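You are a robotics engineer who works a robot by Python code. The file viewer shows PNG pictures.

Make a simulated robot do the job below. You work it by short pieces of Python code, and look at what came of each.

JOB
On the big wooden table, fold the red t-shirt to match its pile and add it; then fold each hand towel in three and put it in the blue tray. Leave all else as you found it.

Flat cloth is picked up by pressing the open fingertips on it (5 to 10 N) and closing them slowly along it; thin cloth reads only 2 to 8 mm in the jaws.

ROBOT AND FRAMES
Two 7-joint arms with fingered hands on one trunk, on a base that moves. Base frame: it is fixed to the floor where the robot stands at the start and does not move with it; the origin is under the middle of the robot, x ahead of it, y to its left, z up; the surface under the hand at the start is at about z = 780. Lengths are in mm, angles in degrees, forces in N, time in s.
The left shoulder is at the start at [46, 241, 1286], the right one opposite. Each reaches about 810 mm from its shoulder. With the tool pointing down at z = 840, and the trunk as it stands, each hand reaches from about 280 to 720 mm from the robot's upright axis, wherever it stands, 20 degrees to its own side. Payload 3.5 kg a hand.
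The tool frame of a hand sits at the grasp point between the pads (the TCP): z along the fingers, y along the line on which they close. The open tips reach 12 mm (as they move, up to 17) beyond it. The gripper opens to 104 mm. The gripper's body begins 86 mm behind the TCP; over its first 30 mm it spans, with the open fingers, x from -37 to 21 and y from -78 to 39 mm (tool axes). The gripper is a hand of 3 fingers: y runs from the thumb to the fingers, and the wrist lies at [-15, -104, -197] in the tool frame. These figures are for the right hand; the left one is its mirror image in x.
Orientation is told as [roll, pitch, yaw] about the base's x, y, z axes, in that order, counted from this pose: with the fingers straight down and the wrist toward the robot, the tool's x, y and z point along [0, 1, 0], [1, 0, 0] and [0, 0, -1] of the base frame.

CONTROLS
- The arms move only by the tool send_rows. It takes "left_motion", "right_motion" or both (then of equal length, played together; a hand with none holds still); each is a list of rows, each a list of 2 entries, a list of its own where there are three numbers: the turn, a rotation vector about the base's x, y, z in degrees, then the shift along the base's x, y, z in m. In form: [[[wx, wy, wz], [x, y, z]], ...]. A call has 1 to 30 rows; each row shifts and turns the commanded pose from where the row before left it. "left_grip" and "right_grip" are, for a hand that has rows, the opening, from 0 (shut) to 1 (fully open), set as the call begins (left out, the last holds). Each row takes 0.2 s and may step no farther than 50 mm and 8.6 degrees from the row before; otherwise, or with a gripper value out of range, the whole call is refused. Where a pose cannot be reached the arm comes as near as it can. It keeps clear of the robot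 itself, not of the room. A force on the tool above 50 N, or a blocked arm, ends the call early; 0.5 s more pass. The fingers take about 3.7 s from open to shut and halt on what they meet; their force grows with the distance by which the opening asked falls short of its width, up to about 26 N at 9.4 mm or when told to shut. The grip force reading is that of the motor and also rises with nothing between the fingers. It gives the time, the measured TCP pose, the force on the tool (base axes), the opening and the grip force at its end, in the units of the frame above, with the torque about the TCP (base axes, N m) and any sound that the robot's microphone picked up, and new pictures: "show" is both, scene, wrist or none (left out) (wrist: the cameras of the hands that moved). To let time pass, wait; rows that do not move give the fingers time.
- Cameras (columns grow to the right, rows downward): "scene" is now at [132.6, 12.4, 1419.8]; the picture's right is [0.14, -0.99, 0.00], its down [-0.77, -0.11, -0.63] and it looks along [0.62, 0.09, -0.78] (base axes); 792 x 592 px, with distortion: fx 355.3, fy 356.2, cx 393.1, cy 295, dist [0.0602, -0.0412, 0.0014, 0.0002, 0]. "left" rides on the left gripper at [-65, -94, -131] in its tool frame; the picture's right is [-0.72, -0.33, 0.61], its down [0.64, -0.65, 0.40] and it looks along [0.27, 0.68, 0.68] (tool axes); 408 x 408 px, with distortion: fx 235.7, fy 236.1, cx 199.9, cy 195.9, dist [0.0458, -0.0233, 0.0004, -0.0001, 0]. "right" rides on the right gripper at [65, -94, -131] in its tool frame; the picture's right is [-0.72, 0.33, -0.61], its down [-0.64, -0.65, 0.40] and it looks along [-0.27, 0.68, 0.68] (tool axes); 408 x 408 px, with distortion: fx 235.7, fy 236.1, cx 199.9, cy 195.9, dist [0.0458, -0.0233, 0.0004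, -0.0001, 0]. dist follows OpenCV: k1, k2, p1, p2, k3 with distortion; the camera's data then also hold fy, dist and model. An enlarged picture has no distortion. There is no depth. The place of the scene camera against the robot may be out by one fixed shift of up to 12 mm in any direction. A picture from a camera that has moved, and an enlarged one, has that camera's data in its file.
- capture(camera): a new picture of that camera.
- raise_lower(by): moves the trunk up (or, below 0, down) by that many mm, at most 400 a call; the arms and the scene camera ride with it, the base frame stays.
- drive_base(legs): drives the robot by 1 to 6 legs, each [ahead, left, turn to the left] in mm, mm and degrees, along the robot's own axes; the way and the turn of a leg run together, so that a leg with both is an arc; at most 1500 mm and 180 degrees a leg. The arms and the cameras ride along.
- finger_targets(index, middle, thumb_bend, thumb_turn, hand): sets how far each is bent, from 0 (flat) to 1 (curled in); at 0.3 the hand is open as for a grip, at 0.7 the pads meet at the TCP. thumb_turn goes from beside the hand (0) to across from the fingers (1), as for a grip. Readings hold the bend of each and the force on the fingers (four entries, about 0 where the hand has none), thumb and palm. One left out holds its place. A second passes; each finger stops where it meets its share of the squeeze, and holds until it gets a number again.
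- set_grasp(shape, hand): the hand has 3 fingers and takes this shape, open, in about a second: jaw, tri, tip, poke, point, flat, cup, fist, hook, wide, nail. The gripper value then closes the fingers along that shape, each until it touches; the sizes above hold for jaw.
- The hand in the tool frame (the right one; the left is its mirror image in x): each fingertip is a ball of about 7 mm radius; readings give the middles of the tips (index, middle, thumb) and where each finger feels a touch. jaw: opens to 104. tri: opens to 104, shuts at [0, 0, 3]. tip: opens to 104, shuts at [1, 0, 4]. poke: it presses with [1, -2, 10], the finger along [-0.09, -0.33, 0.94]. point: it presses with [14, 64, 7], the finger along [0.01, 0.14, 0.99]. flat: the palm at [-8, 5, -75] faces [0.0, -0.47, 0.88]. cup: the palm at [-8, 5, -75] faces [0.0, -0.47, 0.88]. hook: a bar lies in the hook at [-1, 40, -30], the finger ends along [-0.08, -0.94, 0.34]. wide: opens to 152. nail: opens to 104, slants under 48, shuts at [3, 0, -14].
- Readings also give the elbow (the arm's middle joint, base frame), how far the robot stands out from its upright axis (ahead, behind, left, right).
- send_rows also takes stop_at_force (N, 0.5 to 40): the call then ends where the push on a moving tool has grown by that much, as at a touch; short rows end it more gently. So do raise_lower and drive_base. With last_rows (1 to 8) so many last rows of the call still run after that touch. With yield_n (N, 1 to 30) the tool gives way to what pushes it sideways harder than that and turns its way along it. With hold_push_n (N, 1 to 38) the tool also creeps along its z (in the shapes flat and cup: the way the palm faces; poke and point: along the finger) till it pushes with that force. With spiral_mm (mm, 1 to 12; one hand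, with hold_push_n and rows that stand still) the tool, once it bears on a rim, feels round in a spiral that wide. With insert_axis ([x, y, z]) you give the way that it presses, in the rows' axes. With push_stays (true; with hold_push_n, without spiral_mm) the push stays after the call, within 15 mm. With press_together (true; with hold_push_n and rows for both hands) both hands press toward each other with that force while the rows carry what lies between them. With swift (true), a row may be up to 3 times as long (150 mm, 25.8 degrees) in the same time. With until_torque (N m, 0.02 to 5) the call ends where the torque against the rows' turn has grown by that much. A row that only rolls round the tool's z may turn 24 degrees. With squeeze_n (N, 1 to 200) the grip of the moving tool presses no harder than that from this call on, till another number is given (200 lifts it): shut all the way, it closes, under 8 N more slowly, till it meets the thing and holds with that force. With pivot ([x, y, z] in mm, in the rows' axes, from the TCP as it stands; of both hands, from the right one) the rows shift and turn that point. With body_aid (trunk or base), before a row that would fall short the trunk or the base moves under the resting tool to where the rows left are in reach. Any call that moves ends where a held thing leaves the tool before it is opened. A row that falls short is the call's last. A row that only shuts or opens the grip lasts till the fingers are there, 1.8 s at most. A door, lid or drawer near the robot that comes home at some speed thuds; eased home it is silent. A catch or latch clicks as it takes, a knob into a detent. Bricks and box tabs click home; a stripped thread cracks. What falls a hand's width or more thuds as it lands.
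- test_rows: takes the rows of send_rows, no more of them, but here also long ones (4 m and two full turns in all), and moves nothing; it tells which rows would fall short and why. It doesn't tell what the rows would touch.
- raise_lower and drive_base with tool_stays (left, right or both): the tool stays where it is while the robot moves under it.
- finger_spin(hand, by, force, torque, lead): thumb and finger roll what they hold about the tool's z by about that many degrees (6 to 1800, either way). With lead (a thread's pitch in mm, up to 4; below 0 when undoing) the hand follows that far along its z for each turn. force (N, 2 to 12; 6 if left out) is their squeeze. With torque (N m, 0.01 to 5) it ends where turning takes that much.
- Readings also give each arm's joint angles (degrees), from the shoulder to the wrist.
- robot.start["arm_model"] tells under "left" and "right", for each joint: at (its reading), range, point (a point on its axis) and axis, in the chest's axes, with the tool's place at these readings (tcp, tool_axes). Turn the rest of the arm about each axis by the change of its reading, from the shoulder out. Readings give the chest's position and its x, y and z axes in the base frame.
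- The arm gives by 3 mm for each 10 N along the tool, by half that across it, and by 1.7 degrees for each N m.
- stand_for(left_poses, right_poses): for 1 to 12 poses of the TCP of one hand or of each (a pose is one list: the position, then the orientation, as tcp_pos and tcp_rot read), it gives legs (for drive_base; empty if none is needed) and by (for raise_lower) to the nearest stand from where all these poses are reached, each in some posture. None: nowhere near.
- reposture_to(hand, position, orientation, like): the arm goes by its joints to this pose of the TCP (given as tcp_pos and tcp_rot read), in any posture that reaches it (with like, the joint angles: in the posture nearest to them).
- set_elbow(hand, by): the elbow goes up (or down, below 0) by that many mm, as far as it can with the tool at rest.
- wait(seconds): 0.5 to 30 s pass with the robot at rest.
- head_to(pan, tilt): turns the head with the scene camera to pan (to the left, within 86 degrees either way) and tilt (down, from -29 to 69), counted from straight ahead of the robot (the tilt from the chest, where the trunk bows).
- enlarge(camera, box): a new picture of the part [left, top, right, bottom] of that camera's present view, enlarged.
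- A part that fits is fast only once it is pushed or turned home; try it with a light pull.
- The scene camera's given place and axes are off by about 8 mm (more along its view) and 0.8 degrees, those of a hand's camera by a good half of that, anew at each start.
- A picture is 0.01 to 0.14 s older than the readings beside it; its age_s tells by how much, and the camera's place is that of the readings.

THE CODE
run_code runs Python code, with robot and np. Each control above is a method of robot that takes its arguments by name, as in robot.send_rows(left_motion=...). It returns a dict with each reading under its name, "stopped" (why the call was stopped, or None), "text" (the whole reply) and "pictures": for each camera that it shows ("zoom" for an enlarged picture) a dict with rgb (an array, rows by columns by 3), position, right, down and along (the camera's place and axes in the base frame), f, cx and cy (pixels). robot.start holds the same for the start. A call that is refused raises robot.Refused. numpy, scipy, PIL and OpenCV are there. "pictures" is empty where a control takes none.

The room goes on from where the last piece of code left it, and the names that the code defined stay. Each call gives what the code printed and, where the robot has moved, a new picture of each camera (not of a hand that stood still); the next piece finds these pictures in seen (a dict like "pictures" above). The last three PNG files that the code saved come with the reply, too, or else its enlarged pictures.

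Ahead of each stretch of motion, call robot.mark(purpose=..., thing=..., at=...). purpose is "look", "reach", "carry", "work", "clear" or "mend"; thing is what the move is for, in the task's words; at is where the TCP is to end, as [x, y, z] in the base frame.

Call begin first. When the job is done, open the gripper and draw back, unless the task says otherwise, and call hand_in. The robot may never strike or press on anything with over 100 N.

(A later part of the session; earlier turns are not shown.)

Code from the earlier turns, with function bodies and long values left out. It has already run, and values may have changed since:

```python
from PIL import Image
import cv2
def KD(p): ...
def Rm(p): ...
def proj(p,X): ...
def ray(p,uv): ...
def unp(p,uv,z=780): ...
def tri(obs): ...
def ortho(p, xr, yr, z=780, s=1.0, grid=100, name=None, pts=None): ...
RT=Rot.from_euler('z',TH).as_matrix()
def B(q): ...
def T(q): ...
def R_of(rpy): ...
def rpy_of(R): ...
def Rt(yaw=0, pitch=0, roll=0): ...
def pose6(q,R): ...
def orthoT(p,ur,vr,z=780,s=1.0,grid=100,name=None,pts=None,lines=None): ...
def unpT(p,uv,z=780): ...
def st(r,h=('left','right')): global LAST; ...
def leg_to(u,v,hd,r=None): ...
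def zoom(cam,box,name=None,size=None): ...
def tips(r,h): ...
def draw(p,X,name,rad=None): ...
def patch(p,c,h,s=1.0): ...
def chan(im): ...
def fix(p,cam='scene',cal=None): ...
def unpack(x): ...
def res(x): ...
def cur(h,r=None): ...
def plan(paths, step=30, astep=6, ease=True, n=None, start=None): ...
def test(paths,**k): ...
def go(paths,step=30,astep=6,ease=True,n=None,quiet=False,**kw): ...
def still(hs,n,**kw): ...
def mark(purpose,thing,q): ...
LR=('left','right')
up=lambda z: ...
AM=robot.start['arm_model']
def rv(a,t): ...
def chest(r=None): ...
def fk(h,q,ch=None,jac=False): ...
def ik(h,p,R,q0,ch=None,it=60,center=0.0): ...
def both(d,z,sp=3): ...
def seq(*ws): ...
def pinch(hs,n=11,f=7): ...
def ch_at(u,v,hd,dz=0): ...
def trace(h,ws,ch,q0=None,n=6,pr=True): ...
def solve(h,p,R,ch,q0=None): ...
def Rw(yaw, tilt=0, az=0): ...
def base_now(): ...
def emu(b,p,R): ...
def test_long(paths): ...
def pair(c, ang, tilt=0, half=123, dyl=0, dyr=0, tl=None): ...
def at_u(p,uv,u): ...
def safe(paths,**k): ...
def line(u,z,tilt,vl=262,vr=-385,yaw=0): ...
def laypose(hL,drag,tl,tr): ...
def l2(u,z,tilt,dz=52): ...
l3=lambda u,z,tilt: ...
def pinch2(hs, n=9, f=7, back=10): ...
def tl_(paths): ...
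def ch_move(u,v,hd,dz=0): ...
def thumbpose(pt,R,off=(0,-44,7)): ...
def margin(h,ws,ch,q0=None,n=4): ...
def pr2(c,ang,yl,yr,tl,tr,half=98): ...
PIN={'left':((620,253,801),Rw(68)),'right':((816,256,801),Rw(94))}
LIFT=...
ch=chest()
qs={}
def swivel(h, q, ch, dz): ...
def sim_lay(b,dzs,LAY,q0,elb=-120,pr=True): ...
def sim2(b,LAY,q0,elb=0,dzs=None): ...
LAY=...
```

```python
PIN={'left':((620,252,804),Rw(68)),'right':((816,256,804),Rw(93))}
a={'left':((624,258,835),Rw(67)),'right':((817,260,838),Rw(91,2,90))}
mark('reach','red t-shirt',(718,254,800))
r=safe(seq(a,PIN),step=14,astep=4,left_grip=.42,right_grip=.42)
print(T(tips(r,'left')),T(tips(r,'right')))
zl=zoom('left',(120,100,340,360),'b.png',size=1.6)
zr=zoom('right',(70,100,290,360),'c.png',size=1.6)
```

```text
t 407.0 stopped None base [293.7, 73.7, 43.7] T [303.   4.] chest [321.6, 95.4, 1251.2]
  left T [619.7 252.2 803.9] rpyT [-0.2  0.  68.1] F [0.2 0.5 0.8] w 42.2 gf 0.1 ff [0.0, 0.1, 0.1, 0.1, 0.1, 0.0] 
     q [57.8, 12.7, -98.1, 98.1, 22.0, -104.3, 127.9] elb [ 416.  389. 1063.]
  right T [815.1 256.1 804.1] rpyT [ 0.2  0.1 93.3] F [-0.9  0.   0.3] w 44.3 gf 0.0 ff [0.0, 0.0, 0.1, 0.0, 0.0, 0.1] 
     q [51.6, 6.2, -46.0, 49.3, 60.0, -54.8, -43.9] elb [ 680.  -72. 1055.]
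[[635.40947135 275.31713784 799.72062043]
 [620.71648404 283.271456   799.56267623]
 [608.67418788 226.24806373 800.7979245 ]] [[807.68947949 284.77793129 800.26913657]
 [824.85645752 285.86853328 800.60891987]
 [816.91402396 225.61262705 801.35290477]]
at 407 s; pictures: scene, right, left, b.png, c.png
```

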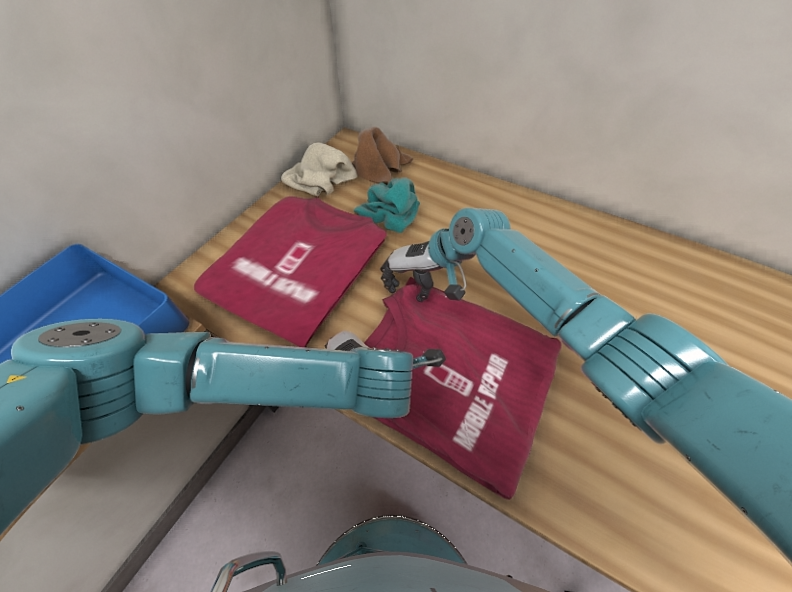

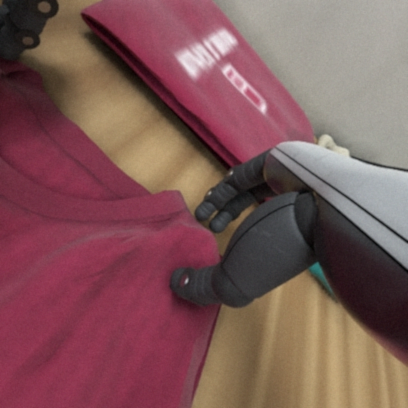

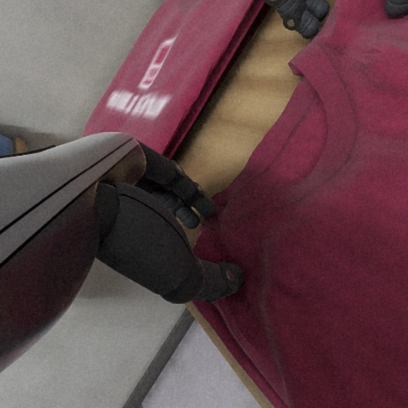

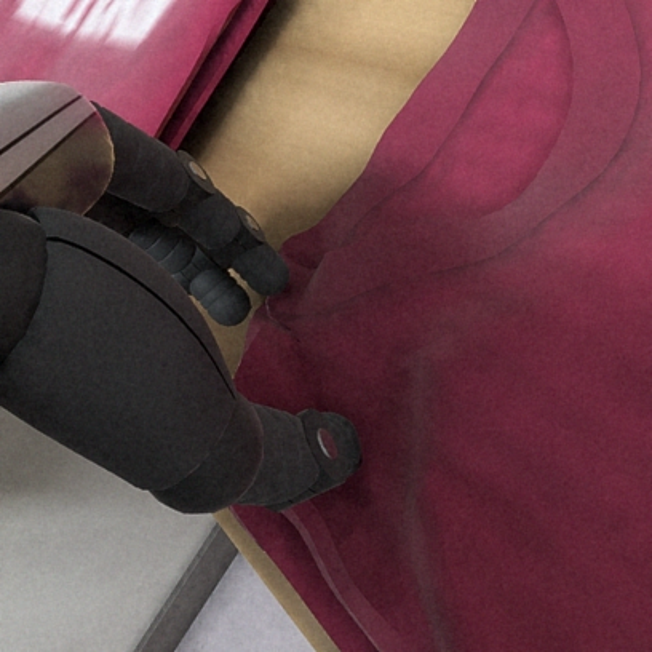

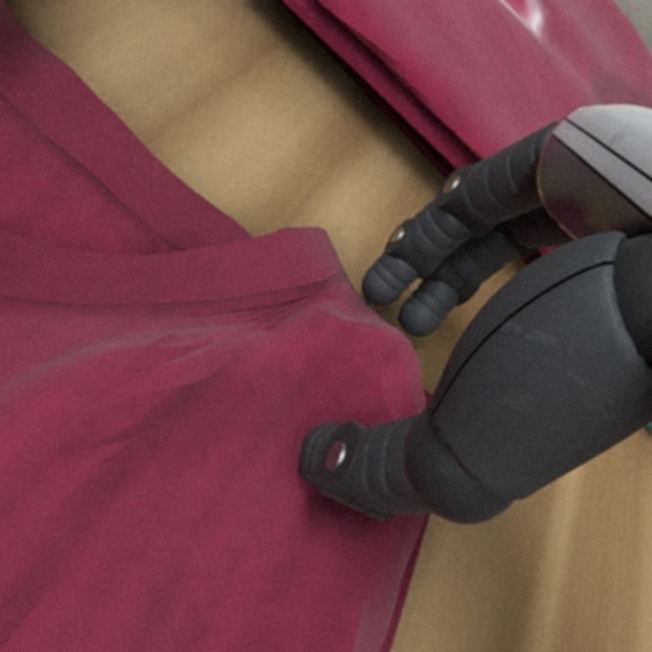

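```python
r=safe({'left':[((620,252,799),Rw(68,-6,68))],'right':[((815,256,799),Rw(93,-5,93))]},step=5,astep=3)
r=pinch2(LR,n=10,f=7,back=8)
pl,pr_=cur('left')[0],cur('right')[0]; print(np.linalg.norm(pl-pr_))
mark('carry','red t-shirt',(716,246,875))
r=safe({'left':[((pl[0]-1,pl[1],875),Rw(66))],'right':[((pr_[0]+1,pr_[1],875),Rw(91))]},step=18,astep=4)
zl=zoom('left',(100,60,408,368),'b.png',size=1.7)
zr=zoom('right',(0,60,308,368),'c.png',size=1.7)
zs=zoom('scene',(300,230,580,510),'a.png')
```

```text
t 408.8 stopped None base [293.7, 73.7, 43.7] T [303.   4.] chest [321.7, 95.4, 1250.9]
  left T [620.1 251.6 799.2] rpyT [-0.3  6.  68.1] F [0.2 0.9 1.4] w 43.4 gf 0.1 ff [0.1, 0.0, 0.0, 0.1, 0.0, 0.0] 
     q [58.3, 14.9, -95.9, 98.0, 26.7, -99.5, 125.9] elb [ 410.  399. 1066.]
  right T [815.3 256.2 799. ] rpyT [ 0.2  4.8 92.8] F [0.6 0.1 0. ] w 45.0 gf 0.0 ff [0.0, 0.0, 0.1, 0.1, 0.1, 0.1] 
     q [54.4, 3.4, -47.9, 44.3, 57.3, -56.6, -41.6] elb [ 680.  -55. 1065.]
t 410.2 stopped None base [293.6, 73.7, 43.7] T [303.   4.] chest [320.9, 94.7, 1251.0]
t 413.1 stopped None base [293.6, 73.7, 43.7] T [303.   4.] chest [321.0, 94.9, 1251.0]
  left T [617.  243.9 797.4] rpyT [-0.4  6.1 68.1] F [-0.   1.1  6.6] w 0.9 gf 26.0 ff [0.0, 0.0, 0.1, 0.0, 0.0, 0.1] 
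     q [57.5, 14.2, -95.9, 98.1, 26.1, -100.0, 126.5] elb [ 410.  394. 1063.]
  right T [815.2 248.7 796.7] rpyT [ 0.1  5.  92.8] F [-0.6  0.   5.8] w 5.3 gf 25.7 ff [0.0, 0.0, 0.1, 0.1, 0.0, 0.0] 
     q [53.3, 4.7, -47.8, 46.3, 57.0, -56.9, -41.2] elb [ 680.  -62. 1061.]
[[[-6.4, 0.6, 2.2], [10.9, 0.9, 3.1], [-1.7, -14.6, 2.7]], [[6.9, 2.1, 3.8], [-11.5, 2.3, 3.7], [0.2, -21.2, 2.4]]]
198.28721592679656
t 415.5 stopped None base [293.6, 73.7, 43.7] T [303.   4.] chest [321.7, 95.5, 1251.0]
  left T [616.1 244.5 872. ] rpyT [ 0.4 -0.1 65.8] F [ 0.1  0.2 -0.6] w 0.0 gf 26.0 ff [0.0, 0.1, 0.0, 0.0, 0.0, 0.0] 
     q [63.5, 13.4, -94.6, 108.9, 28.1, -113.6, 126.5] elb [ 429.  401. 1089.]
  right T [817.  246.7 871.5] rpyT [-0.1  0.1 91. ] F [ 0.3  0.1 -0.7] w 0.0 gf 26.5 ff [0.1, 0.1, 0.0, 0.1, 0.0, 0.0] 
     q [52.1, 12.4, -45.1, 67.1, 56.0, -63.9, -29.9] elb [ 695. -101. 1059.]
  !! right off by 4.1 []
at 416 s; pictures: scene, right, left, b.png, c.png, a.png
```

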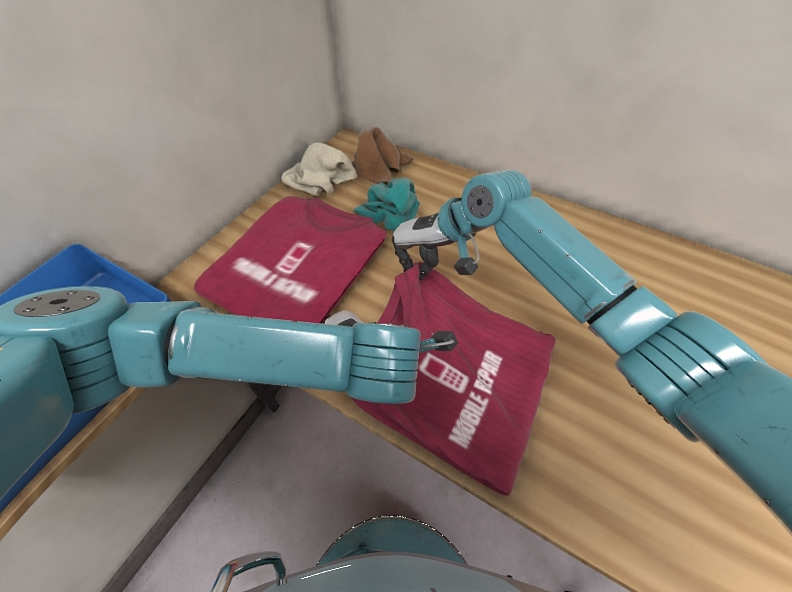

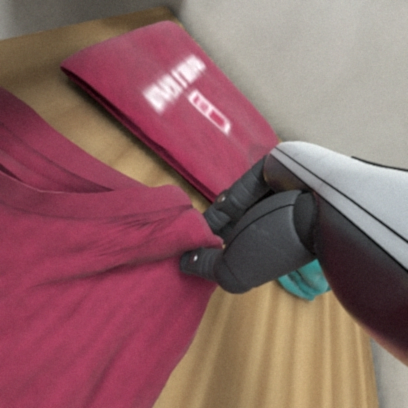

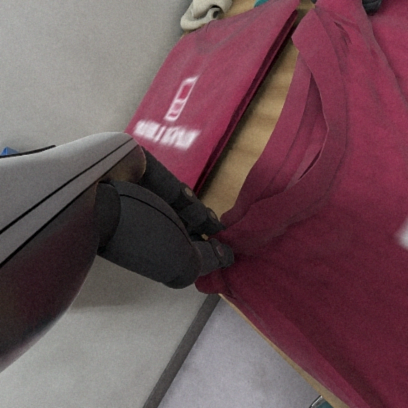

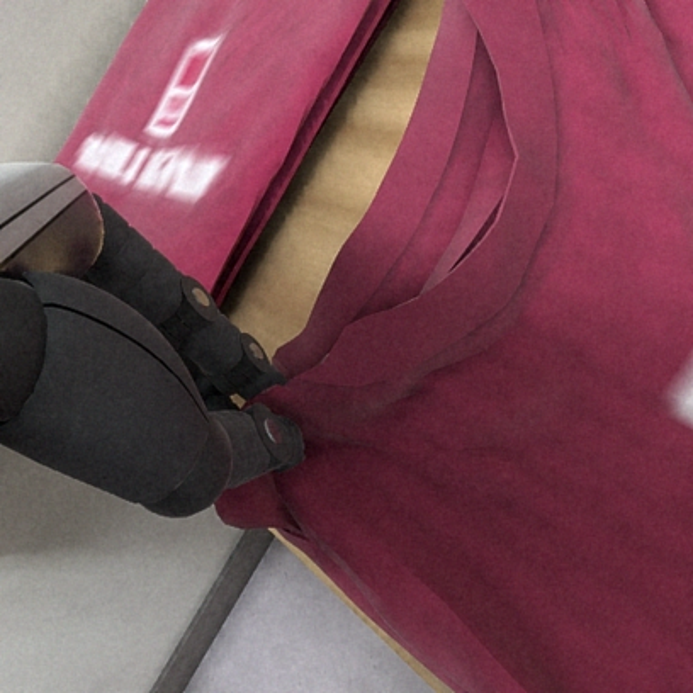

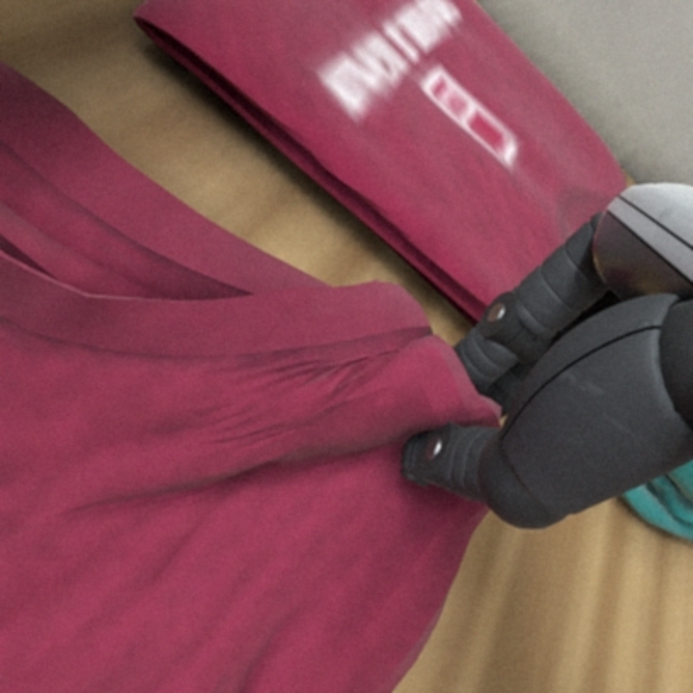

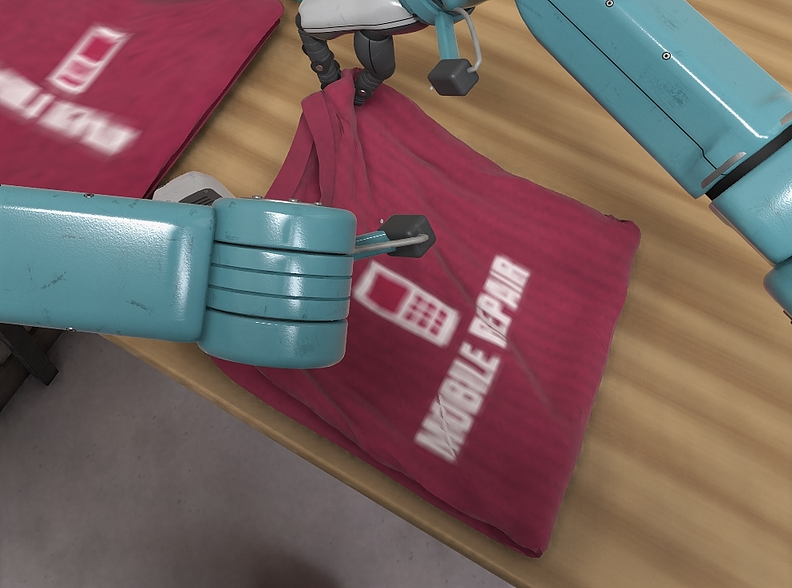

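```python
hem=np.array([[572,v,786] for v in np.linspace(-40,262,16)]+[[u,263,786] for u in np.linspace(572,857,16)]+[[857,v,786] for v in np.linspace(266,-40,16)])
def dots(p,pts,name,size=1.0):
    im=np.ascontiguousarray(p['rgb']).copy(); im=cv2.resize(im,None,fx=size,fy=size,interpolation=cv2.INTER_CUBIC)
    for x,y in proj(p,np.array(pts)@RT.T):
        if abs(x)<5000 and abs(y)<5000: cv2.circle(im,(int(x*size),int(y*size)),2,(0,255,0),-1)
    Image.fromarray(im).save(name)
dots(fix(zs),hem,'a.png'); dots(fix(zl,'left'),hem,'b.png',1.7); dots(fix(zr,'right'),hem,'c.png',1.7)
```

```text
at 416 s; pictures: a.png, b.png, c.png
```

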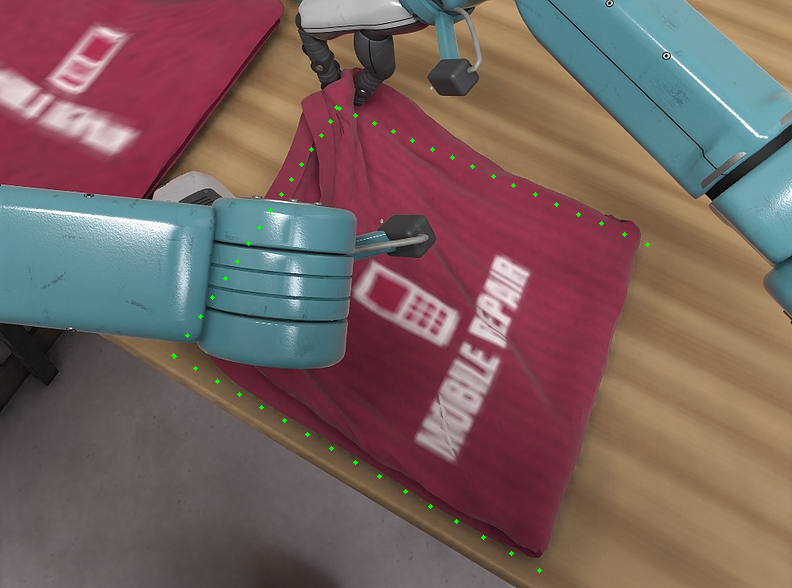

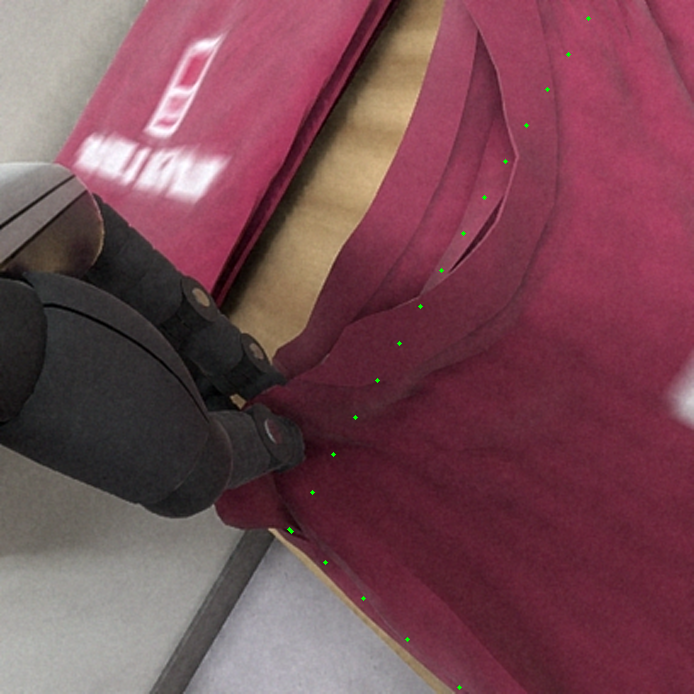

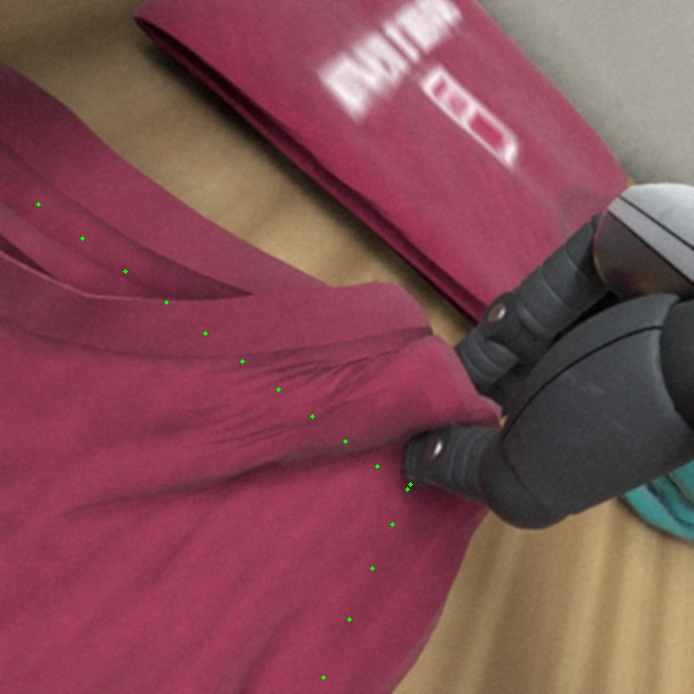

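```python
H=101
w1=pr2((712,243,940),80,54,81,0,0,H); w2=pr2((706,240,1020),60,38,62,4,4,H)
mark('carry','red t-shirt',(905,513,838))
r=safe(seq(w1,w2),step=22,astep=4)
zs=zoom('scene',(260,170,580,490),'a.png')
```

```text
t 418.2 stopped None base [293.6, 73.7, 43.7] T [303.   4.] chest [321.9, 95.7, 1250.4]
  left T [ 618.4  290.6 1019.6] rpyT [ 1.4 -3.8 38.3] F [-0.  -0.1 -1.4] w 0.0 gf 26.1 ff [0.0, 0.1, 0.1, 0.1, 0.0, 0.0] 
     q [98.0, 28.5, -101.1, 131.5, 47.6, -97.7, 111.2] elb [ 412.  480. 1255.]
  right T [ 793.6  190.  1019.7] rpyT [-0.2 -3.9 61.9] F [-0.8  0.4 -1.1] w 0.0 gf 26.0 ff [0.1, 0.0, 0.0, 0.1, 0.0, 0.0] 
     q [50.1, 22.4, -38.4, 109.8, 37.5, -87.4, 19.1] elb [ 710. -155. 1061.]
at 419 s; pictures: scene, right, left, a.png
```

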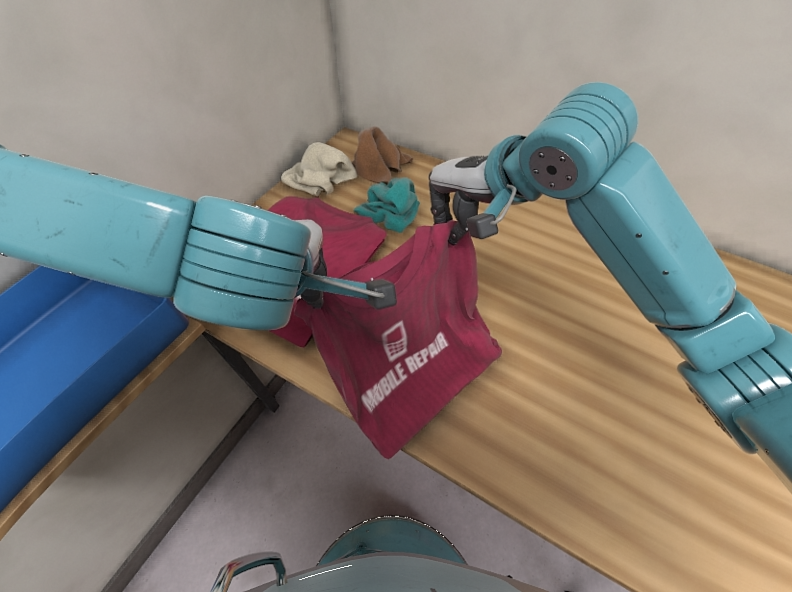

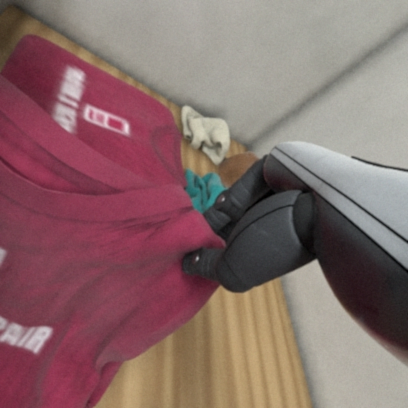

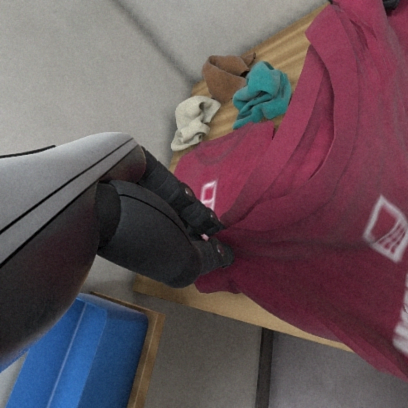

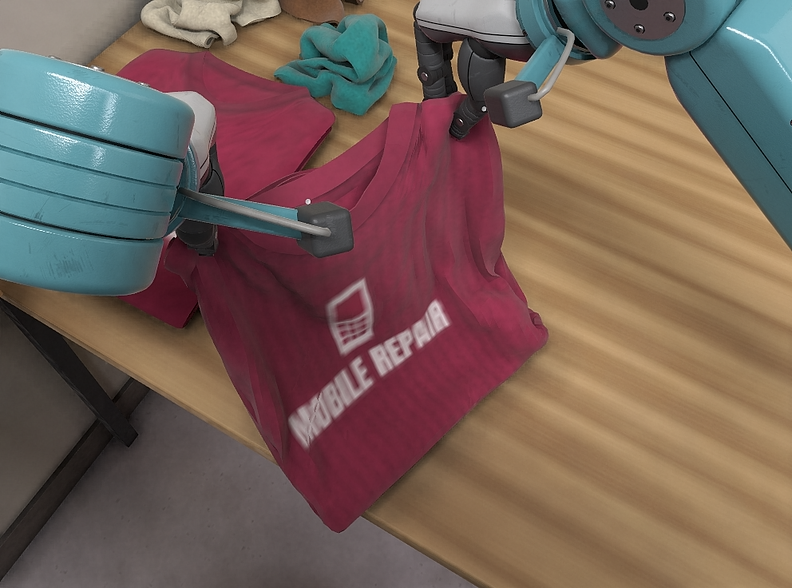

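```python
w3=pr2((680,275,1105),35,22,48,8,10,H); w4=pr2((635,335,1150),12,16,40,10,14,H)
print(tl_(seq(w3,w4)))
ch=chest(); qs={h:trace(h,[w3[h],w4[h]],ch)[0] for h in LR}
LAY=[pr2((615,500,1135),1.7,12,38,8,12,H),pr2((610,505,1110),1.7,12,38,8,12,H),pr2((690,507,1055),1.7,12,32,15,18,H),pr2((790,510,970),1.7,10,25,20,22,H),pr2((870,512,885),1.7,8,22,24,28,H),pr2((905,513,838),1.7,6,20,26,30,H)]
for b in [(360,135,26),(350,140,28),(365,130,30)]:
    bb=b+(0,)
    P={h:[w3[h],w4[h]]+[emu(bb,*w[h]) for w in LAY] for h in LR}
    print(b,tl_(P))
sim2((360,135,26),LAY,qs)
```

```text
every row is in reach
    left [ 622.  358. 1105.] err 0 q [105.  49. -92. 134.  54. -81.  79.] elb [ 312.  527. 1285.]
    left [ 614.  434. 1150.] err 0 q [104.  64. -83. 127.  66. -69.  53.] elb [ 233.  539. 1274.]
    right [ 738.  192. 1105.] err 0 q [  62.   18.  -47.  125.   29. -107.   46.] elb [ 732. -115. 1104.]
    right [ 656.  236. 1150.] err 0 q [  95.    7.  -75.  120.   46. -113.   84.] elb [ 741.  -36. 1254.]
(360, 135, 26) every row is in reach
(350, 140, 28) every row is in reach
(365, 130, 30) every row is in reach
    left [ 612.  601. 1135.] err 0 q [100.  87. -79. 132.  76. -63.  36.] elb [ 215.  661. 1257.]
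    left [ 607.  606. 1110.] err 0 q [ 93.  89. -78. 133.  73. -58.  36.] elb [ 204.  658. 1253.]
    left [ 687.  608. 1055.] err 0 q [ 80.  77. -79. 124.  51. -46.  48.] elb [ 264.  672. 1229.]
    left [787. 611. 970.] err 0 q [ 67.  58. -77. 101.  34. -34.  52.] elb [ 350.  661. 1168.]
    left [867. 613. 885.] err 0 q [ 61.  39. -75.  71.  28. -17.  47.] elb [ 425.  615. 1110.]
    left [902. 614. 838.] err 0 q [ 63.  26. -83.  46.  33.  -2.  43.] elb [ 476.  573. 1098.]
    right [ 618.  399. 1135.] err 0 q [ 106.  -13.  -83.  108.   57. -110.   99.] elb [ 727.  150. 1304.]
    right [ 613.  404. 1110.] err 0 q [ 108.  -15.  -89.  108.   59. -105.  104.] elb [ 720.  155. 1312.]
    right [ 693.  406. 1055.] err 0 q [ 105.  -10. -103.  105.   49.  -99.  107.] elb [ 740.  140. 1292.]
    right [793. 409. 970.] err 0 q [  92.   -5. -111.   91.   31.  -92.  106.] elb [ 760.  118. 1219.]
    right [873. 411. 885.] err 0 q [  75.   -4. -110.   69.   10.  -80.  101.] elb [ 743.  105. 1133.]
    right [908. 412. 838.] err 0 q [  63.   -8. -100.   49.   -5.  -70.   98.] elb [ 707.  110. 1085.]
at 419 s; pictures: scene
```

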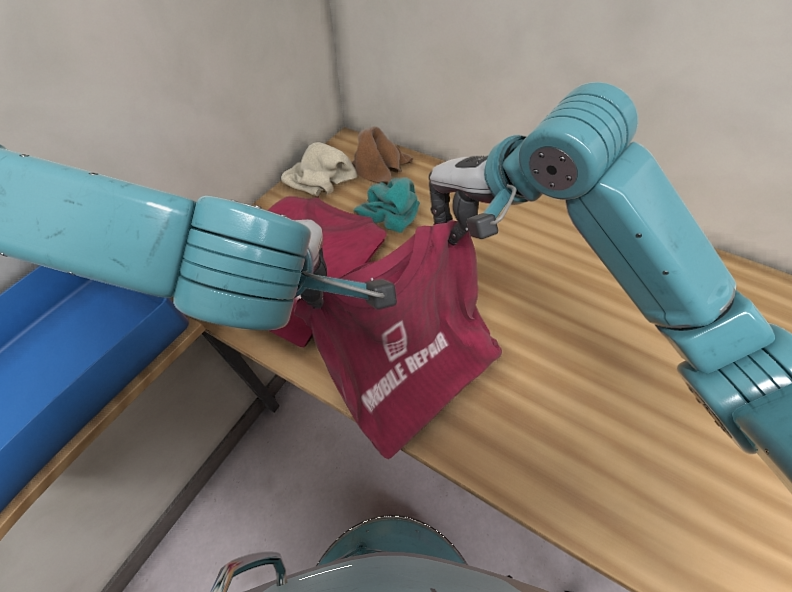

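```python
r=safe(seq(w3,w4),step=22,astep=4)
zs=zoom('scene',(100,130,480,500),'a.png')
```

```text
t 422.3 stopped None base [293.6, 73.7, 43.7] T [303.   4.] chest [322.0, 95.7, 1249.9]
  left T [ 613.7  434.  1149.8] rpyT [-0.8 -9.8 16.2] F [-0.1 -0.2 -0.6] w 0.0 gf 26.3 ff [0.0, 0.1, 0.0, 0.0, 0.0, 0.1] 
     q [111.6, 64.7, -91.8, 126.6, 66.8, -65.4, 54.9] elb [ 229.  537. 1290.]
  right T [ 655.7  236.5 1150.4] rpyT [ -6.7 -12.4  41.1] F [-0.   0.3 -1. ] w 0.0 gf 26.1 ff [0.1, 0.0, 0.0, 0.0, 0.0, 0.1] 
     q [92.7, 6.9, -72.9, 119.9, 43.5, -114.9, 81.4] elb [ 740.  -34. 1242.]
at 423 s; pictures: scene, right, left, a.png
```

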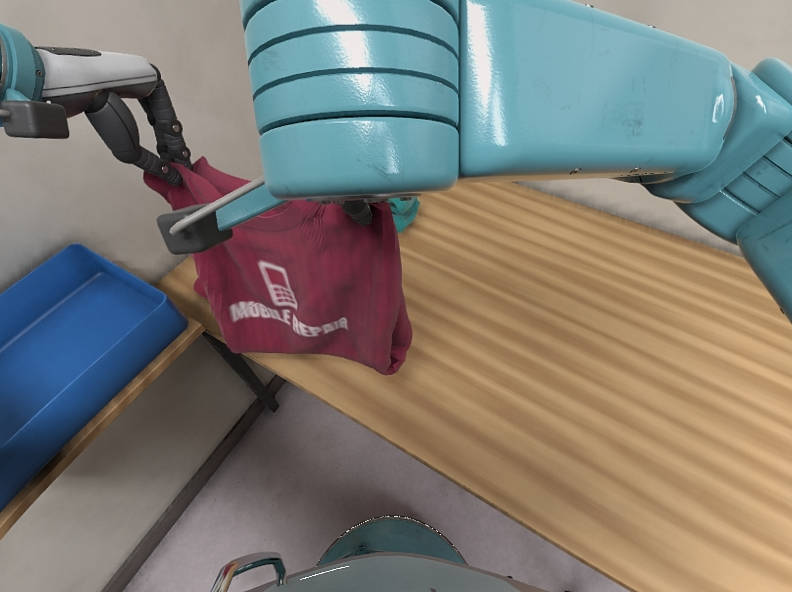

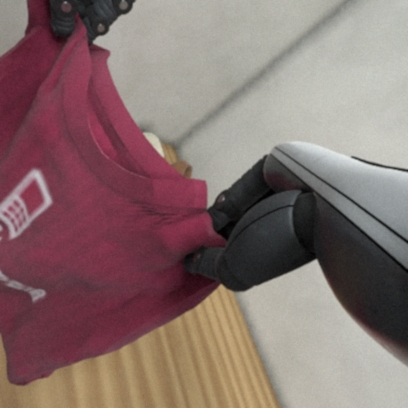

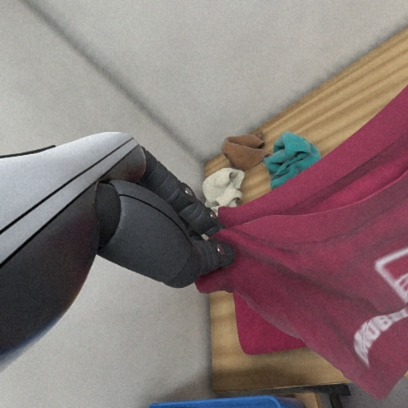

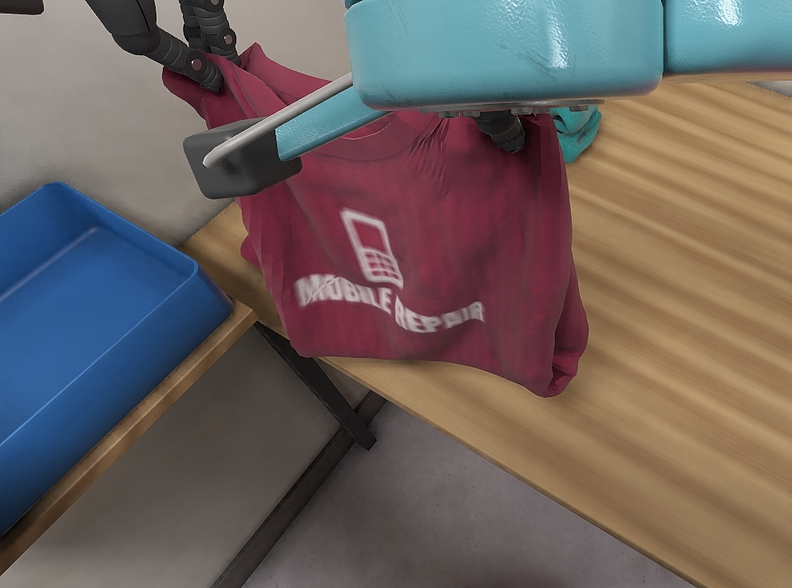

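```python
pl=fix(seen['left'],'left'); pr=fix(seen['right'],'right'); ps=fix(zs)
for obs in ([(ps,(305,356)),(pl,(383,398))],[(ps,(555,396)),(pr,(14,384))]):
    X,e=tri(obs); print(T(X),e)
r=st(robot.set_elbow(hand='left',by=-110),['left'])
r=st(robot.drive_base(legs=[leg_to(364,128,26)]))
```

```text
[539.6378789  422.79632172 852.8       ] [array([ 0.4, -0.2]), array([0.1, 0.5])]
[630.45659893 184.5124572  847.5       ] [array([ 1.5, -2. ]), array([-2.5,  0.8])]
t 424.7 stopped None base [293.7, 73.7, 43.7] T [303.   4.] chest [321.8, 95.6, 1251.3]
  left T [ 613.5  433.7 1149.4] rpyT [-0.8 -9.7 16.1] F [ 0.4 -0.5 -0.8] w 0.0 gf 26.2 ff [0.1, 0.1, 0.0, 0.0, 0.0, 0.0] 
     q [70.1, 55.7, -42.6, 126.6, 59.4, -86.1, 44.0] elb [ 264.  531. 1189.]
t 426.7 stopped None base [329.3, 205.2, 39.4] T [368. 124.] chest [356.2, 228.9, 1251.2]
  left T [ 709.1  533.1 1149. ] rpyT [-0.8 -9.7 11.7] F [ 0.4 -0.2 -0.4] w 0.0 gf 25.6 ff [0.0, 0.0, 0.0, 0.0, 0.0, 0.0] 
     q [70.3, 55.6, -42.8, 126.5, 59.4, -86.0, 44.0] elb [ 368.  656. 1189.]
  right T [ 735.4  333.3 1150. ] rpyT [ -6.7 -12.4  36.8] F [-0.4 -0.1 -0.9] w 0.0 gf 25.9 ff [0.0, 0.0, 0.0, 0.0, 0.1, 0.1] 
     q [92.5, 6.9, -73.1, 119.9, 43.3, -114.8, 81.4] elb [ 798.   56. 1242.]
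at 427 s; pictures: scene, right, left
```

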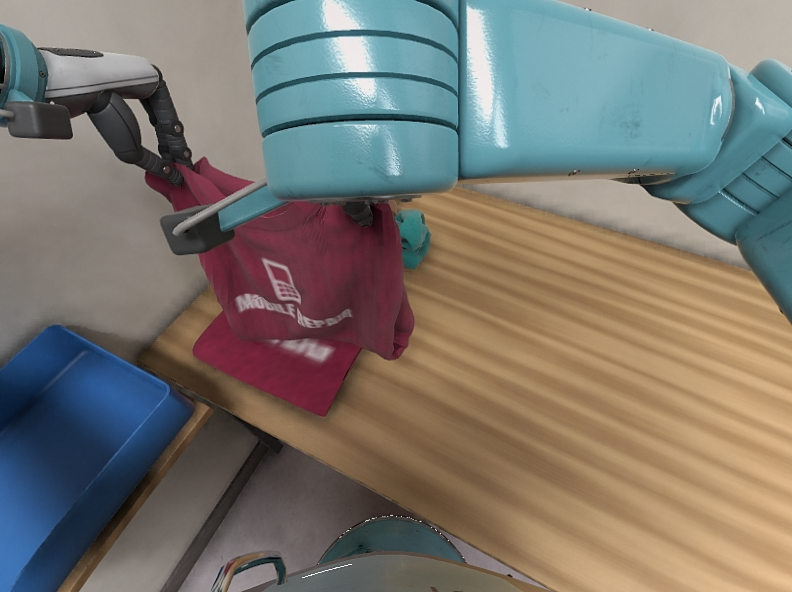

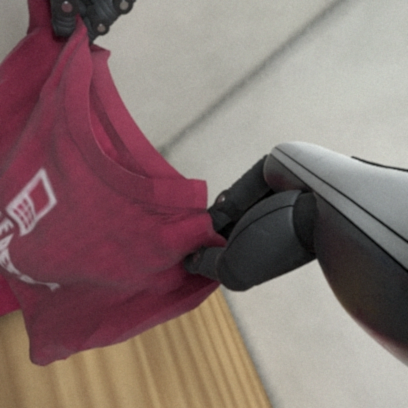

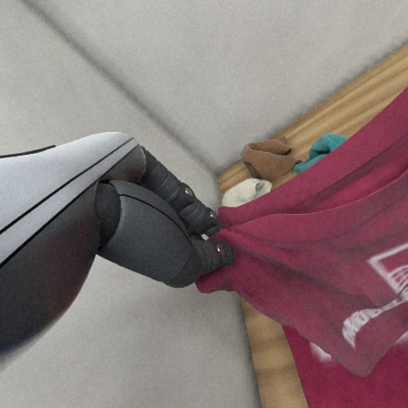

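```python
zs=zoom('scene',(170,250,430,445),'a.png')
orthoT(fix(zs),(560,860),(320,720),z=806,s=2,grid=50,name='p.png')
pl=robot.capture(camera='left')['pictures']['left']; pr=robot.capture(camera='right')['pictures']['right']
Image.fromarray(np.hstack([pl['rgb'],pr['rgb']])).resize((1632,816),Image.BICUBIC).save('w.png')
```

```text
at 429 s; pictures: a.png, p.png, w.png
```

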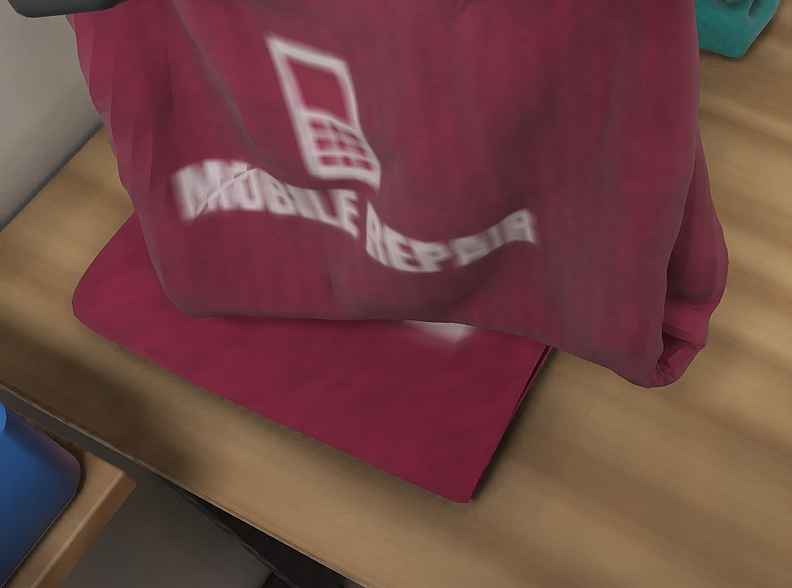

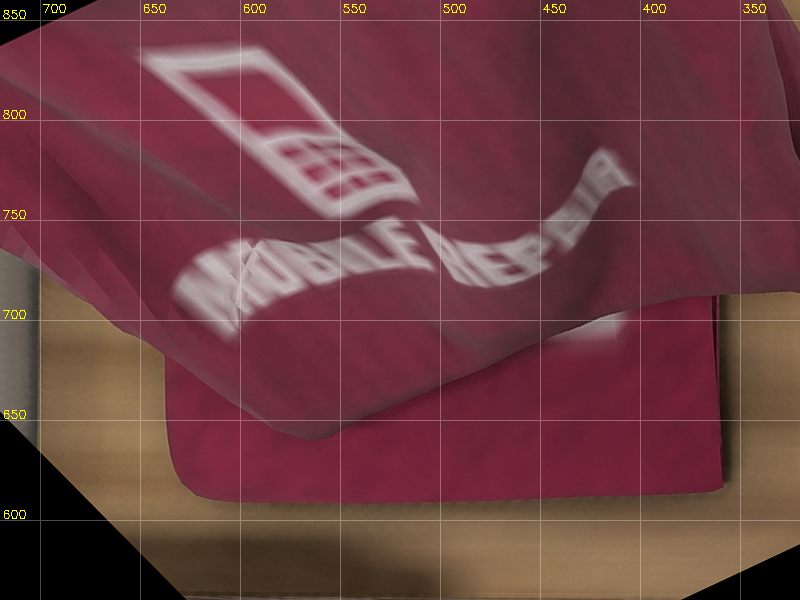

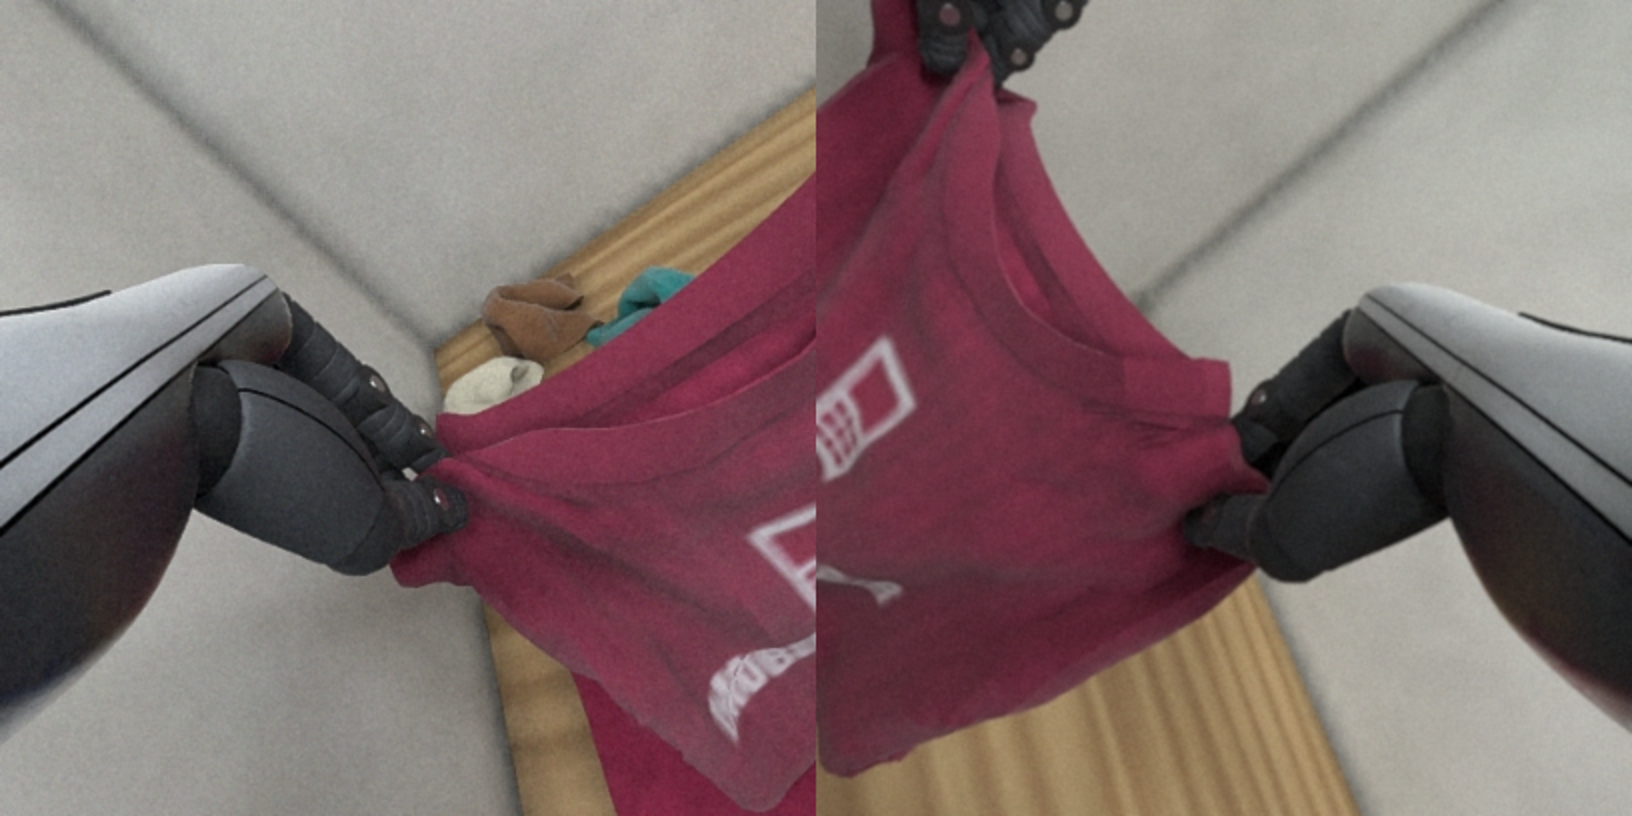

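```python
ims=[]
for i in range(4):
    r=robot.wait(seconds=0.5); z=zoom('scene',(170,250,430,445)); ims.append(cv2.resize(z['rgb'],None,fx=.7,fy=.7)); print(r['t'])
Image.fromarray(np.vstack([np.hstack(ims[:2]),np.hstack(ims[2:])])).save('a.png')
pl=robot.capture(camera='left')['pictures']['left']; pr=robot.capture(camera='right')['pictures']['right']; zs=z
Image.fromarray(np.hstack([pl['rgb'],pr['rgb']])).resize((1632,816),Image.BICUBIC).save('w.png')
```

```text
430.0
430.9
431.4
431.9
at 432 s; pictures: scene, a.png, w.png
```

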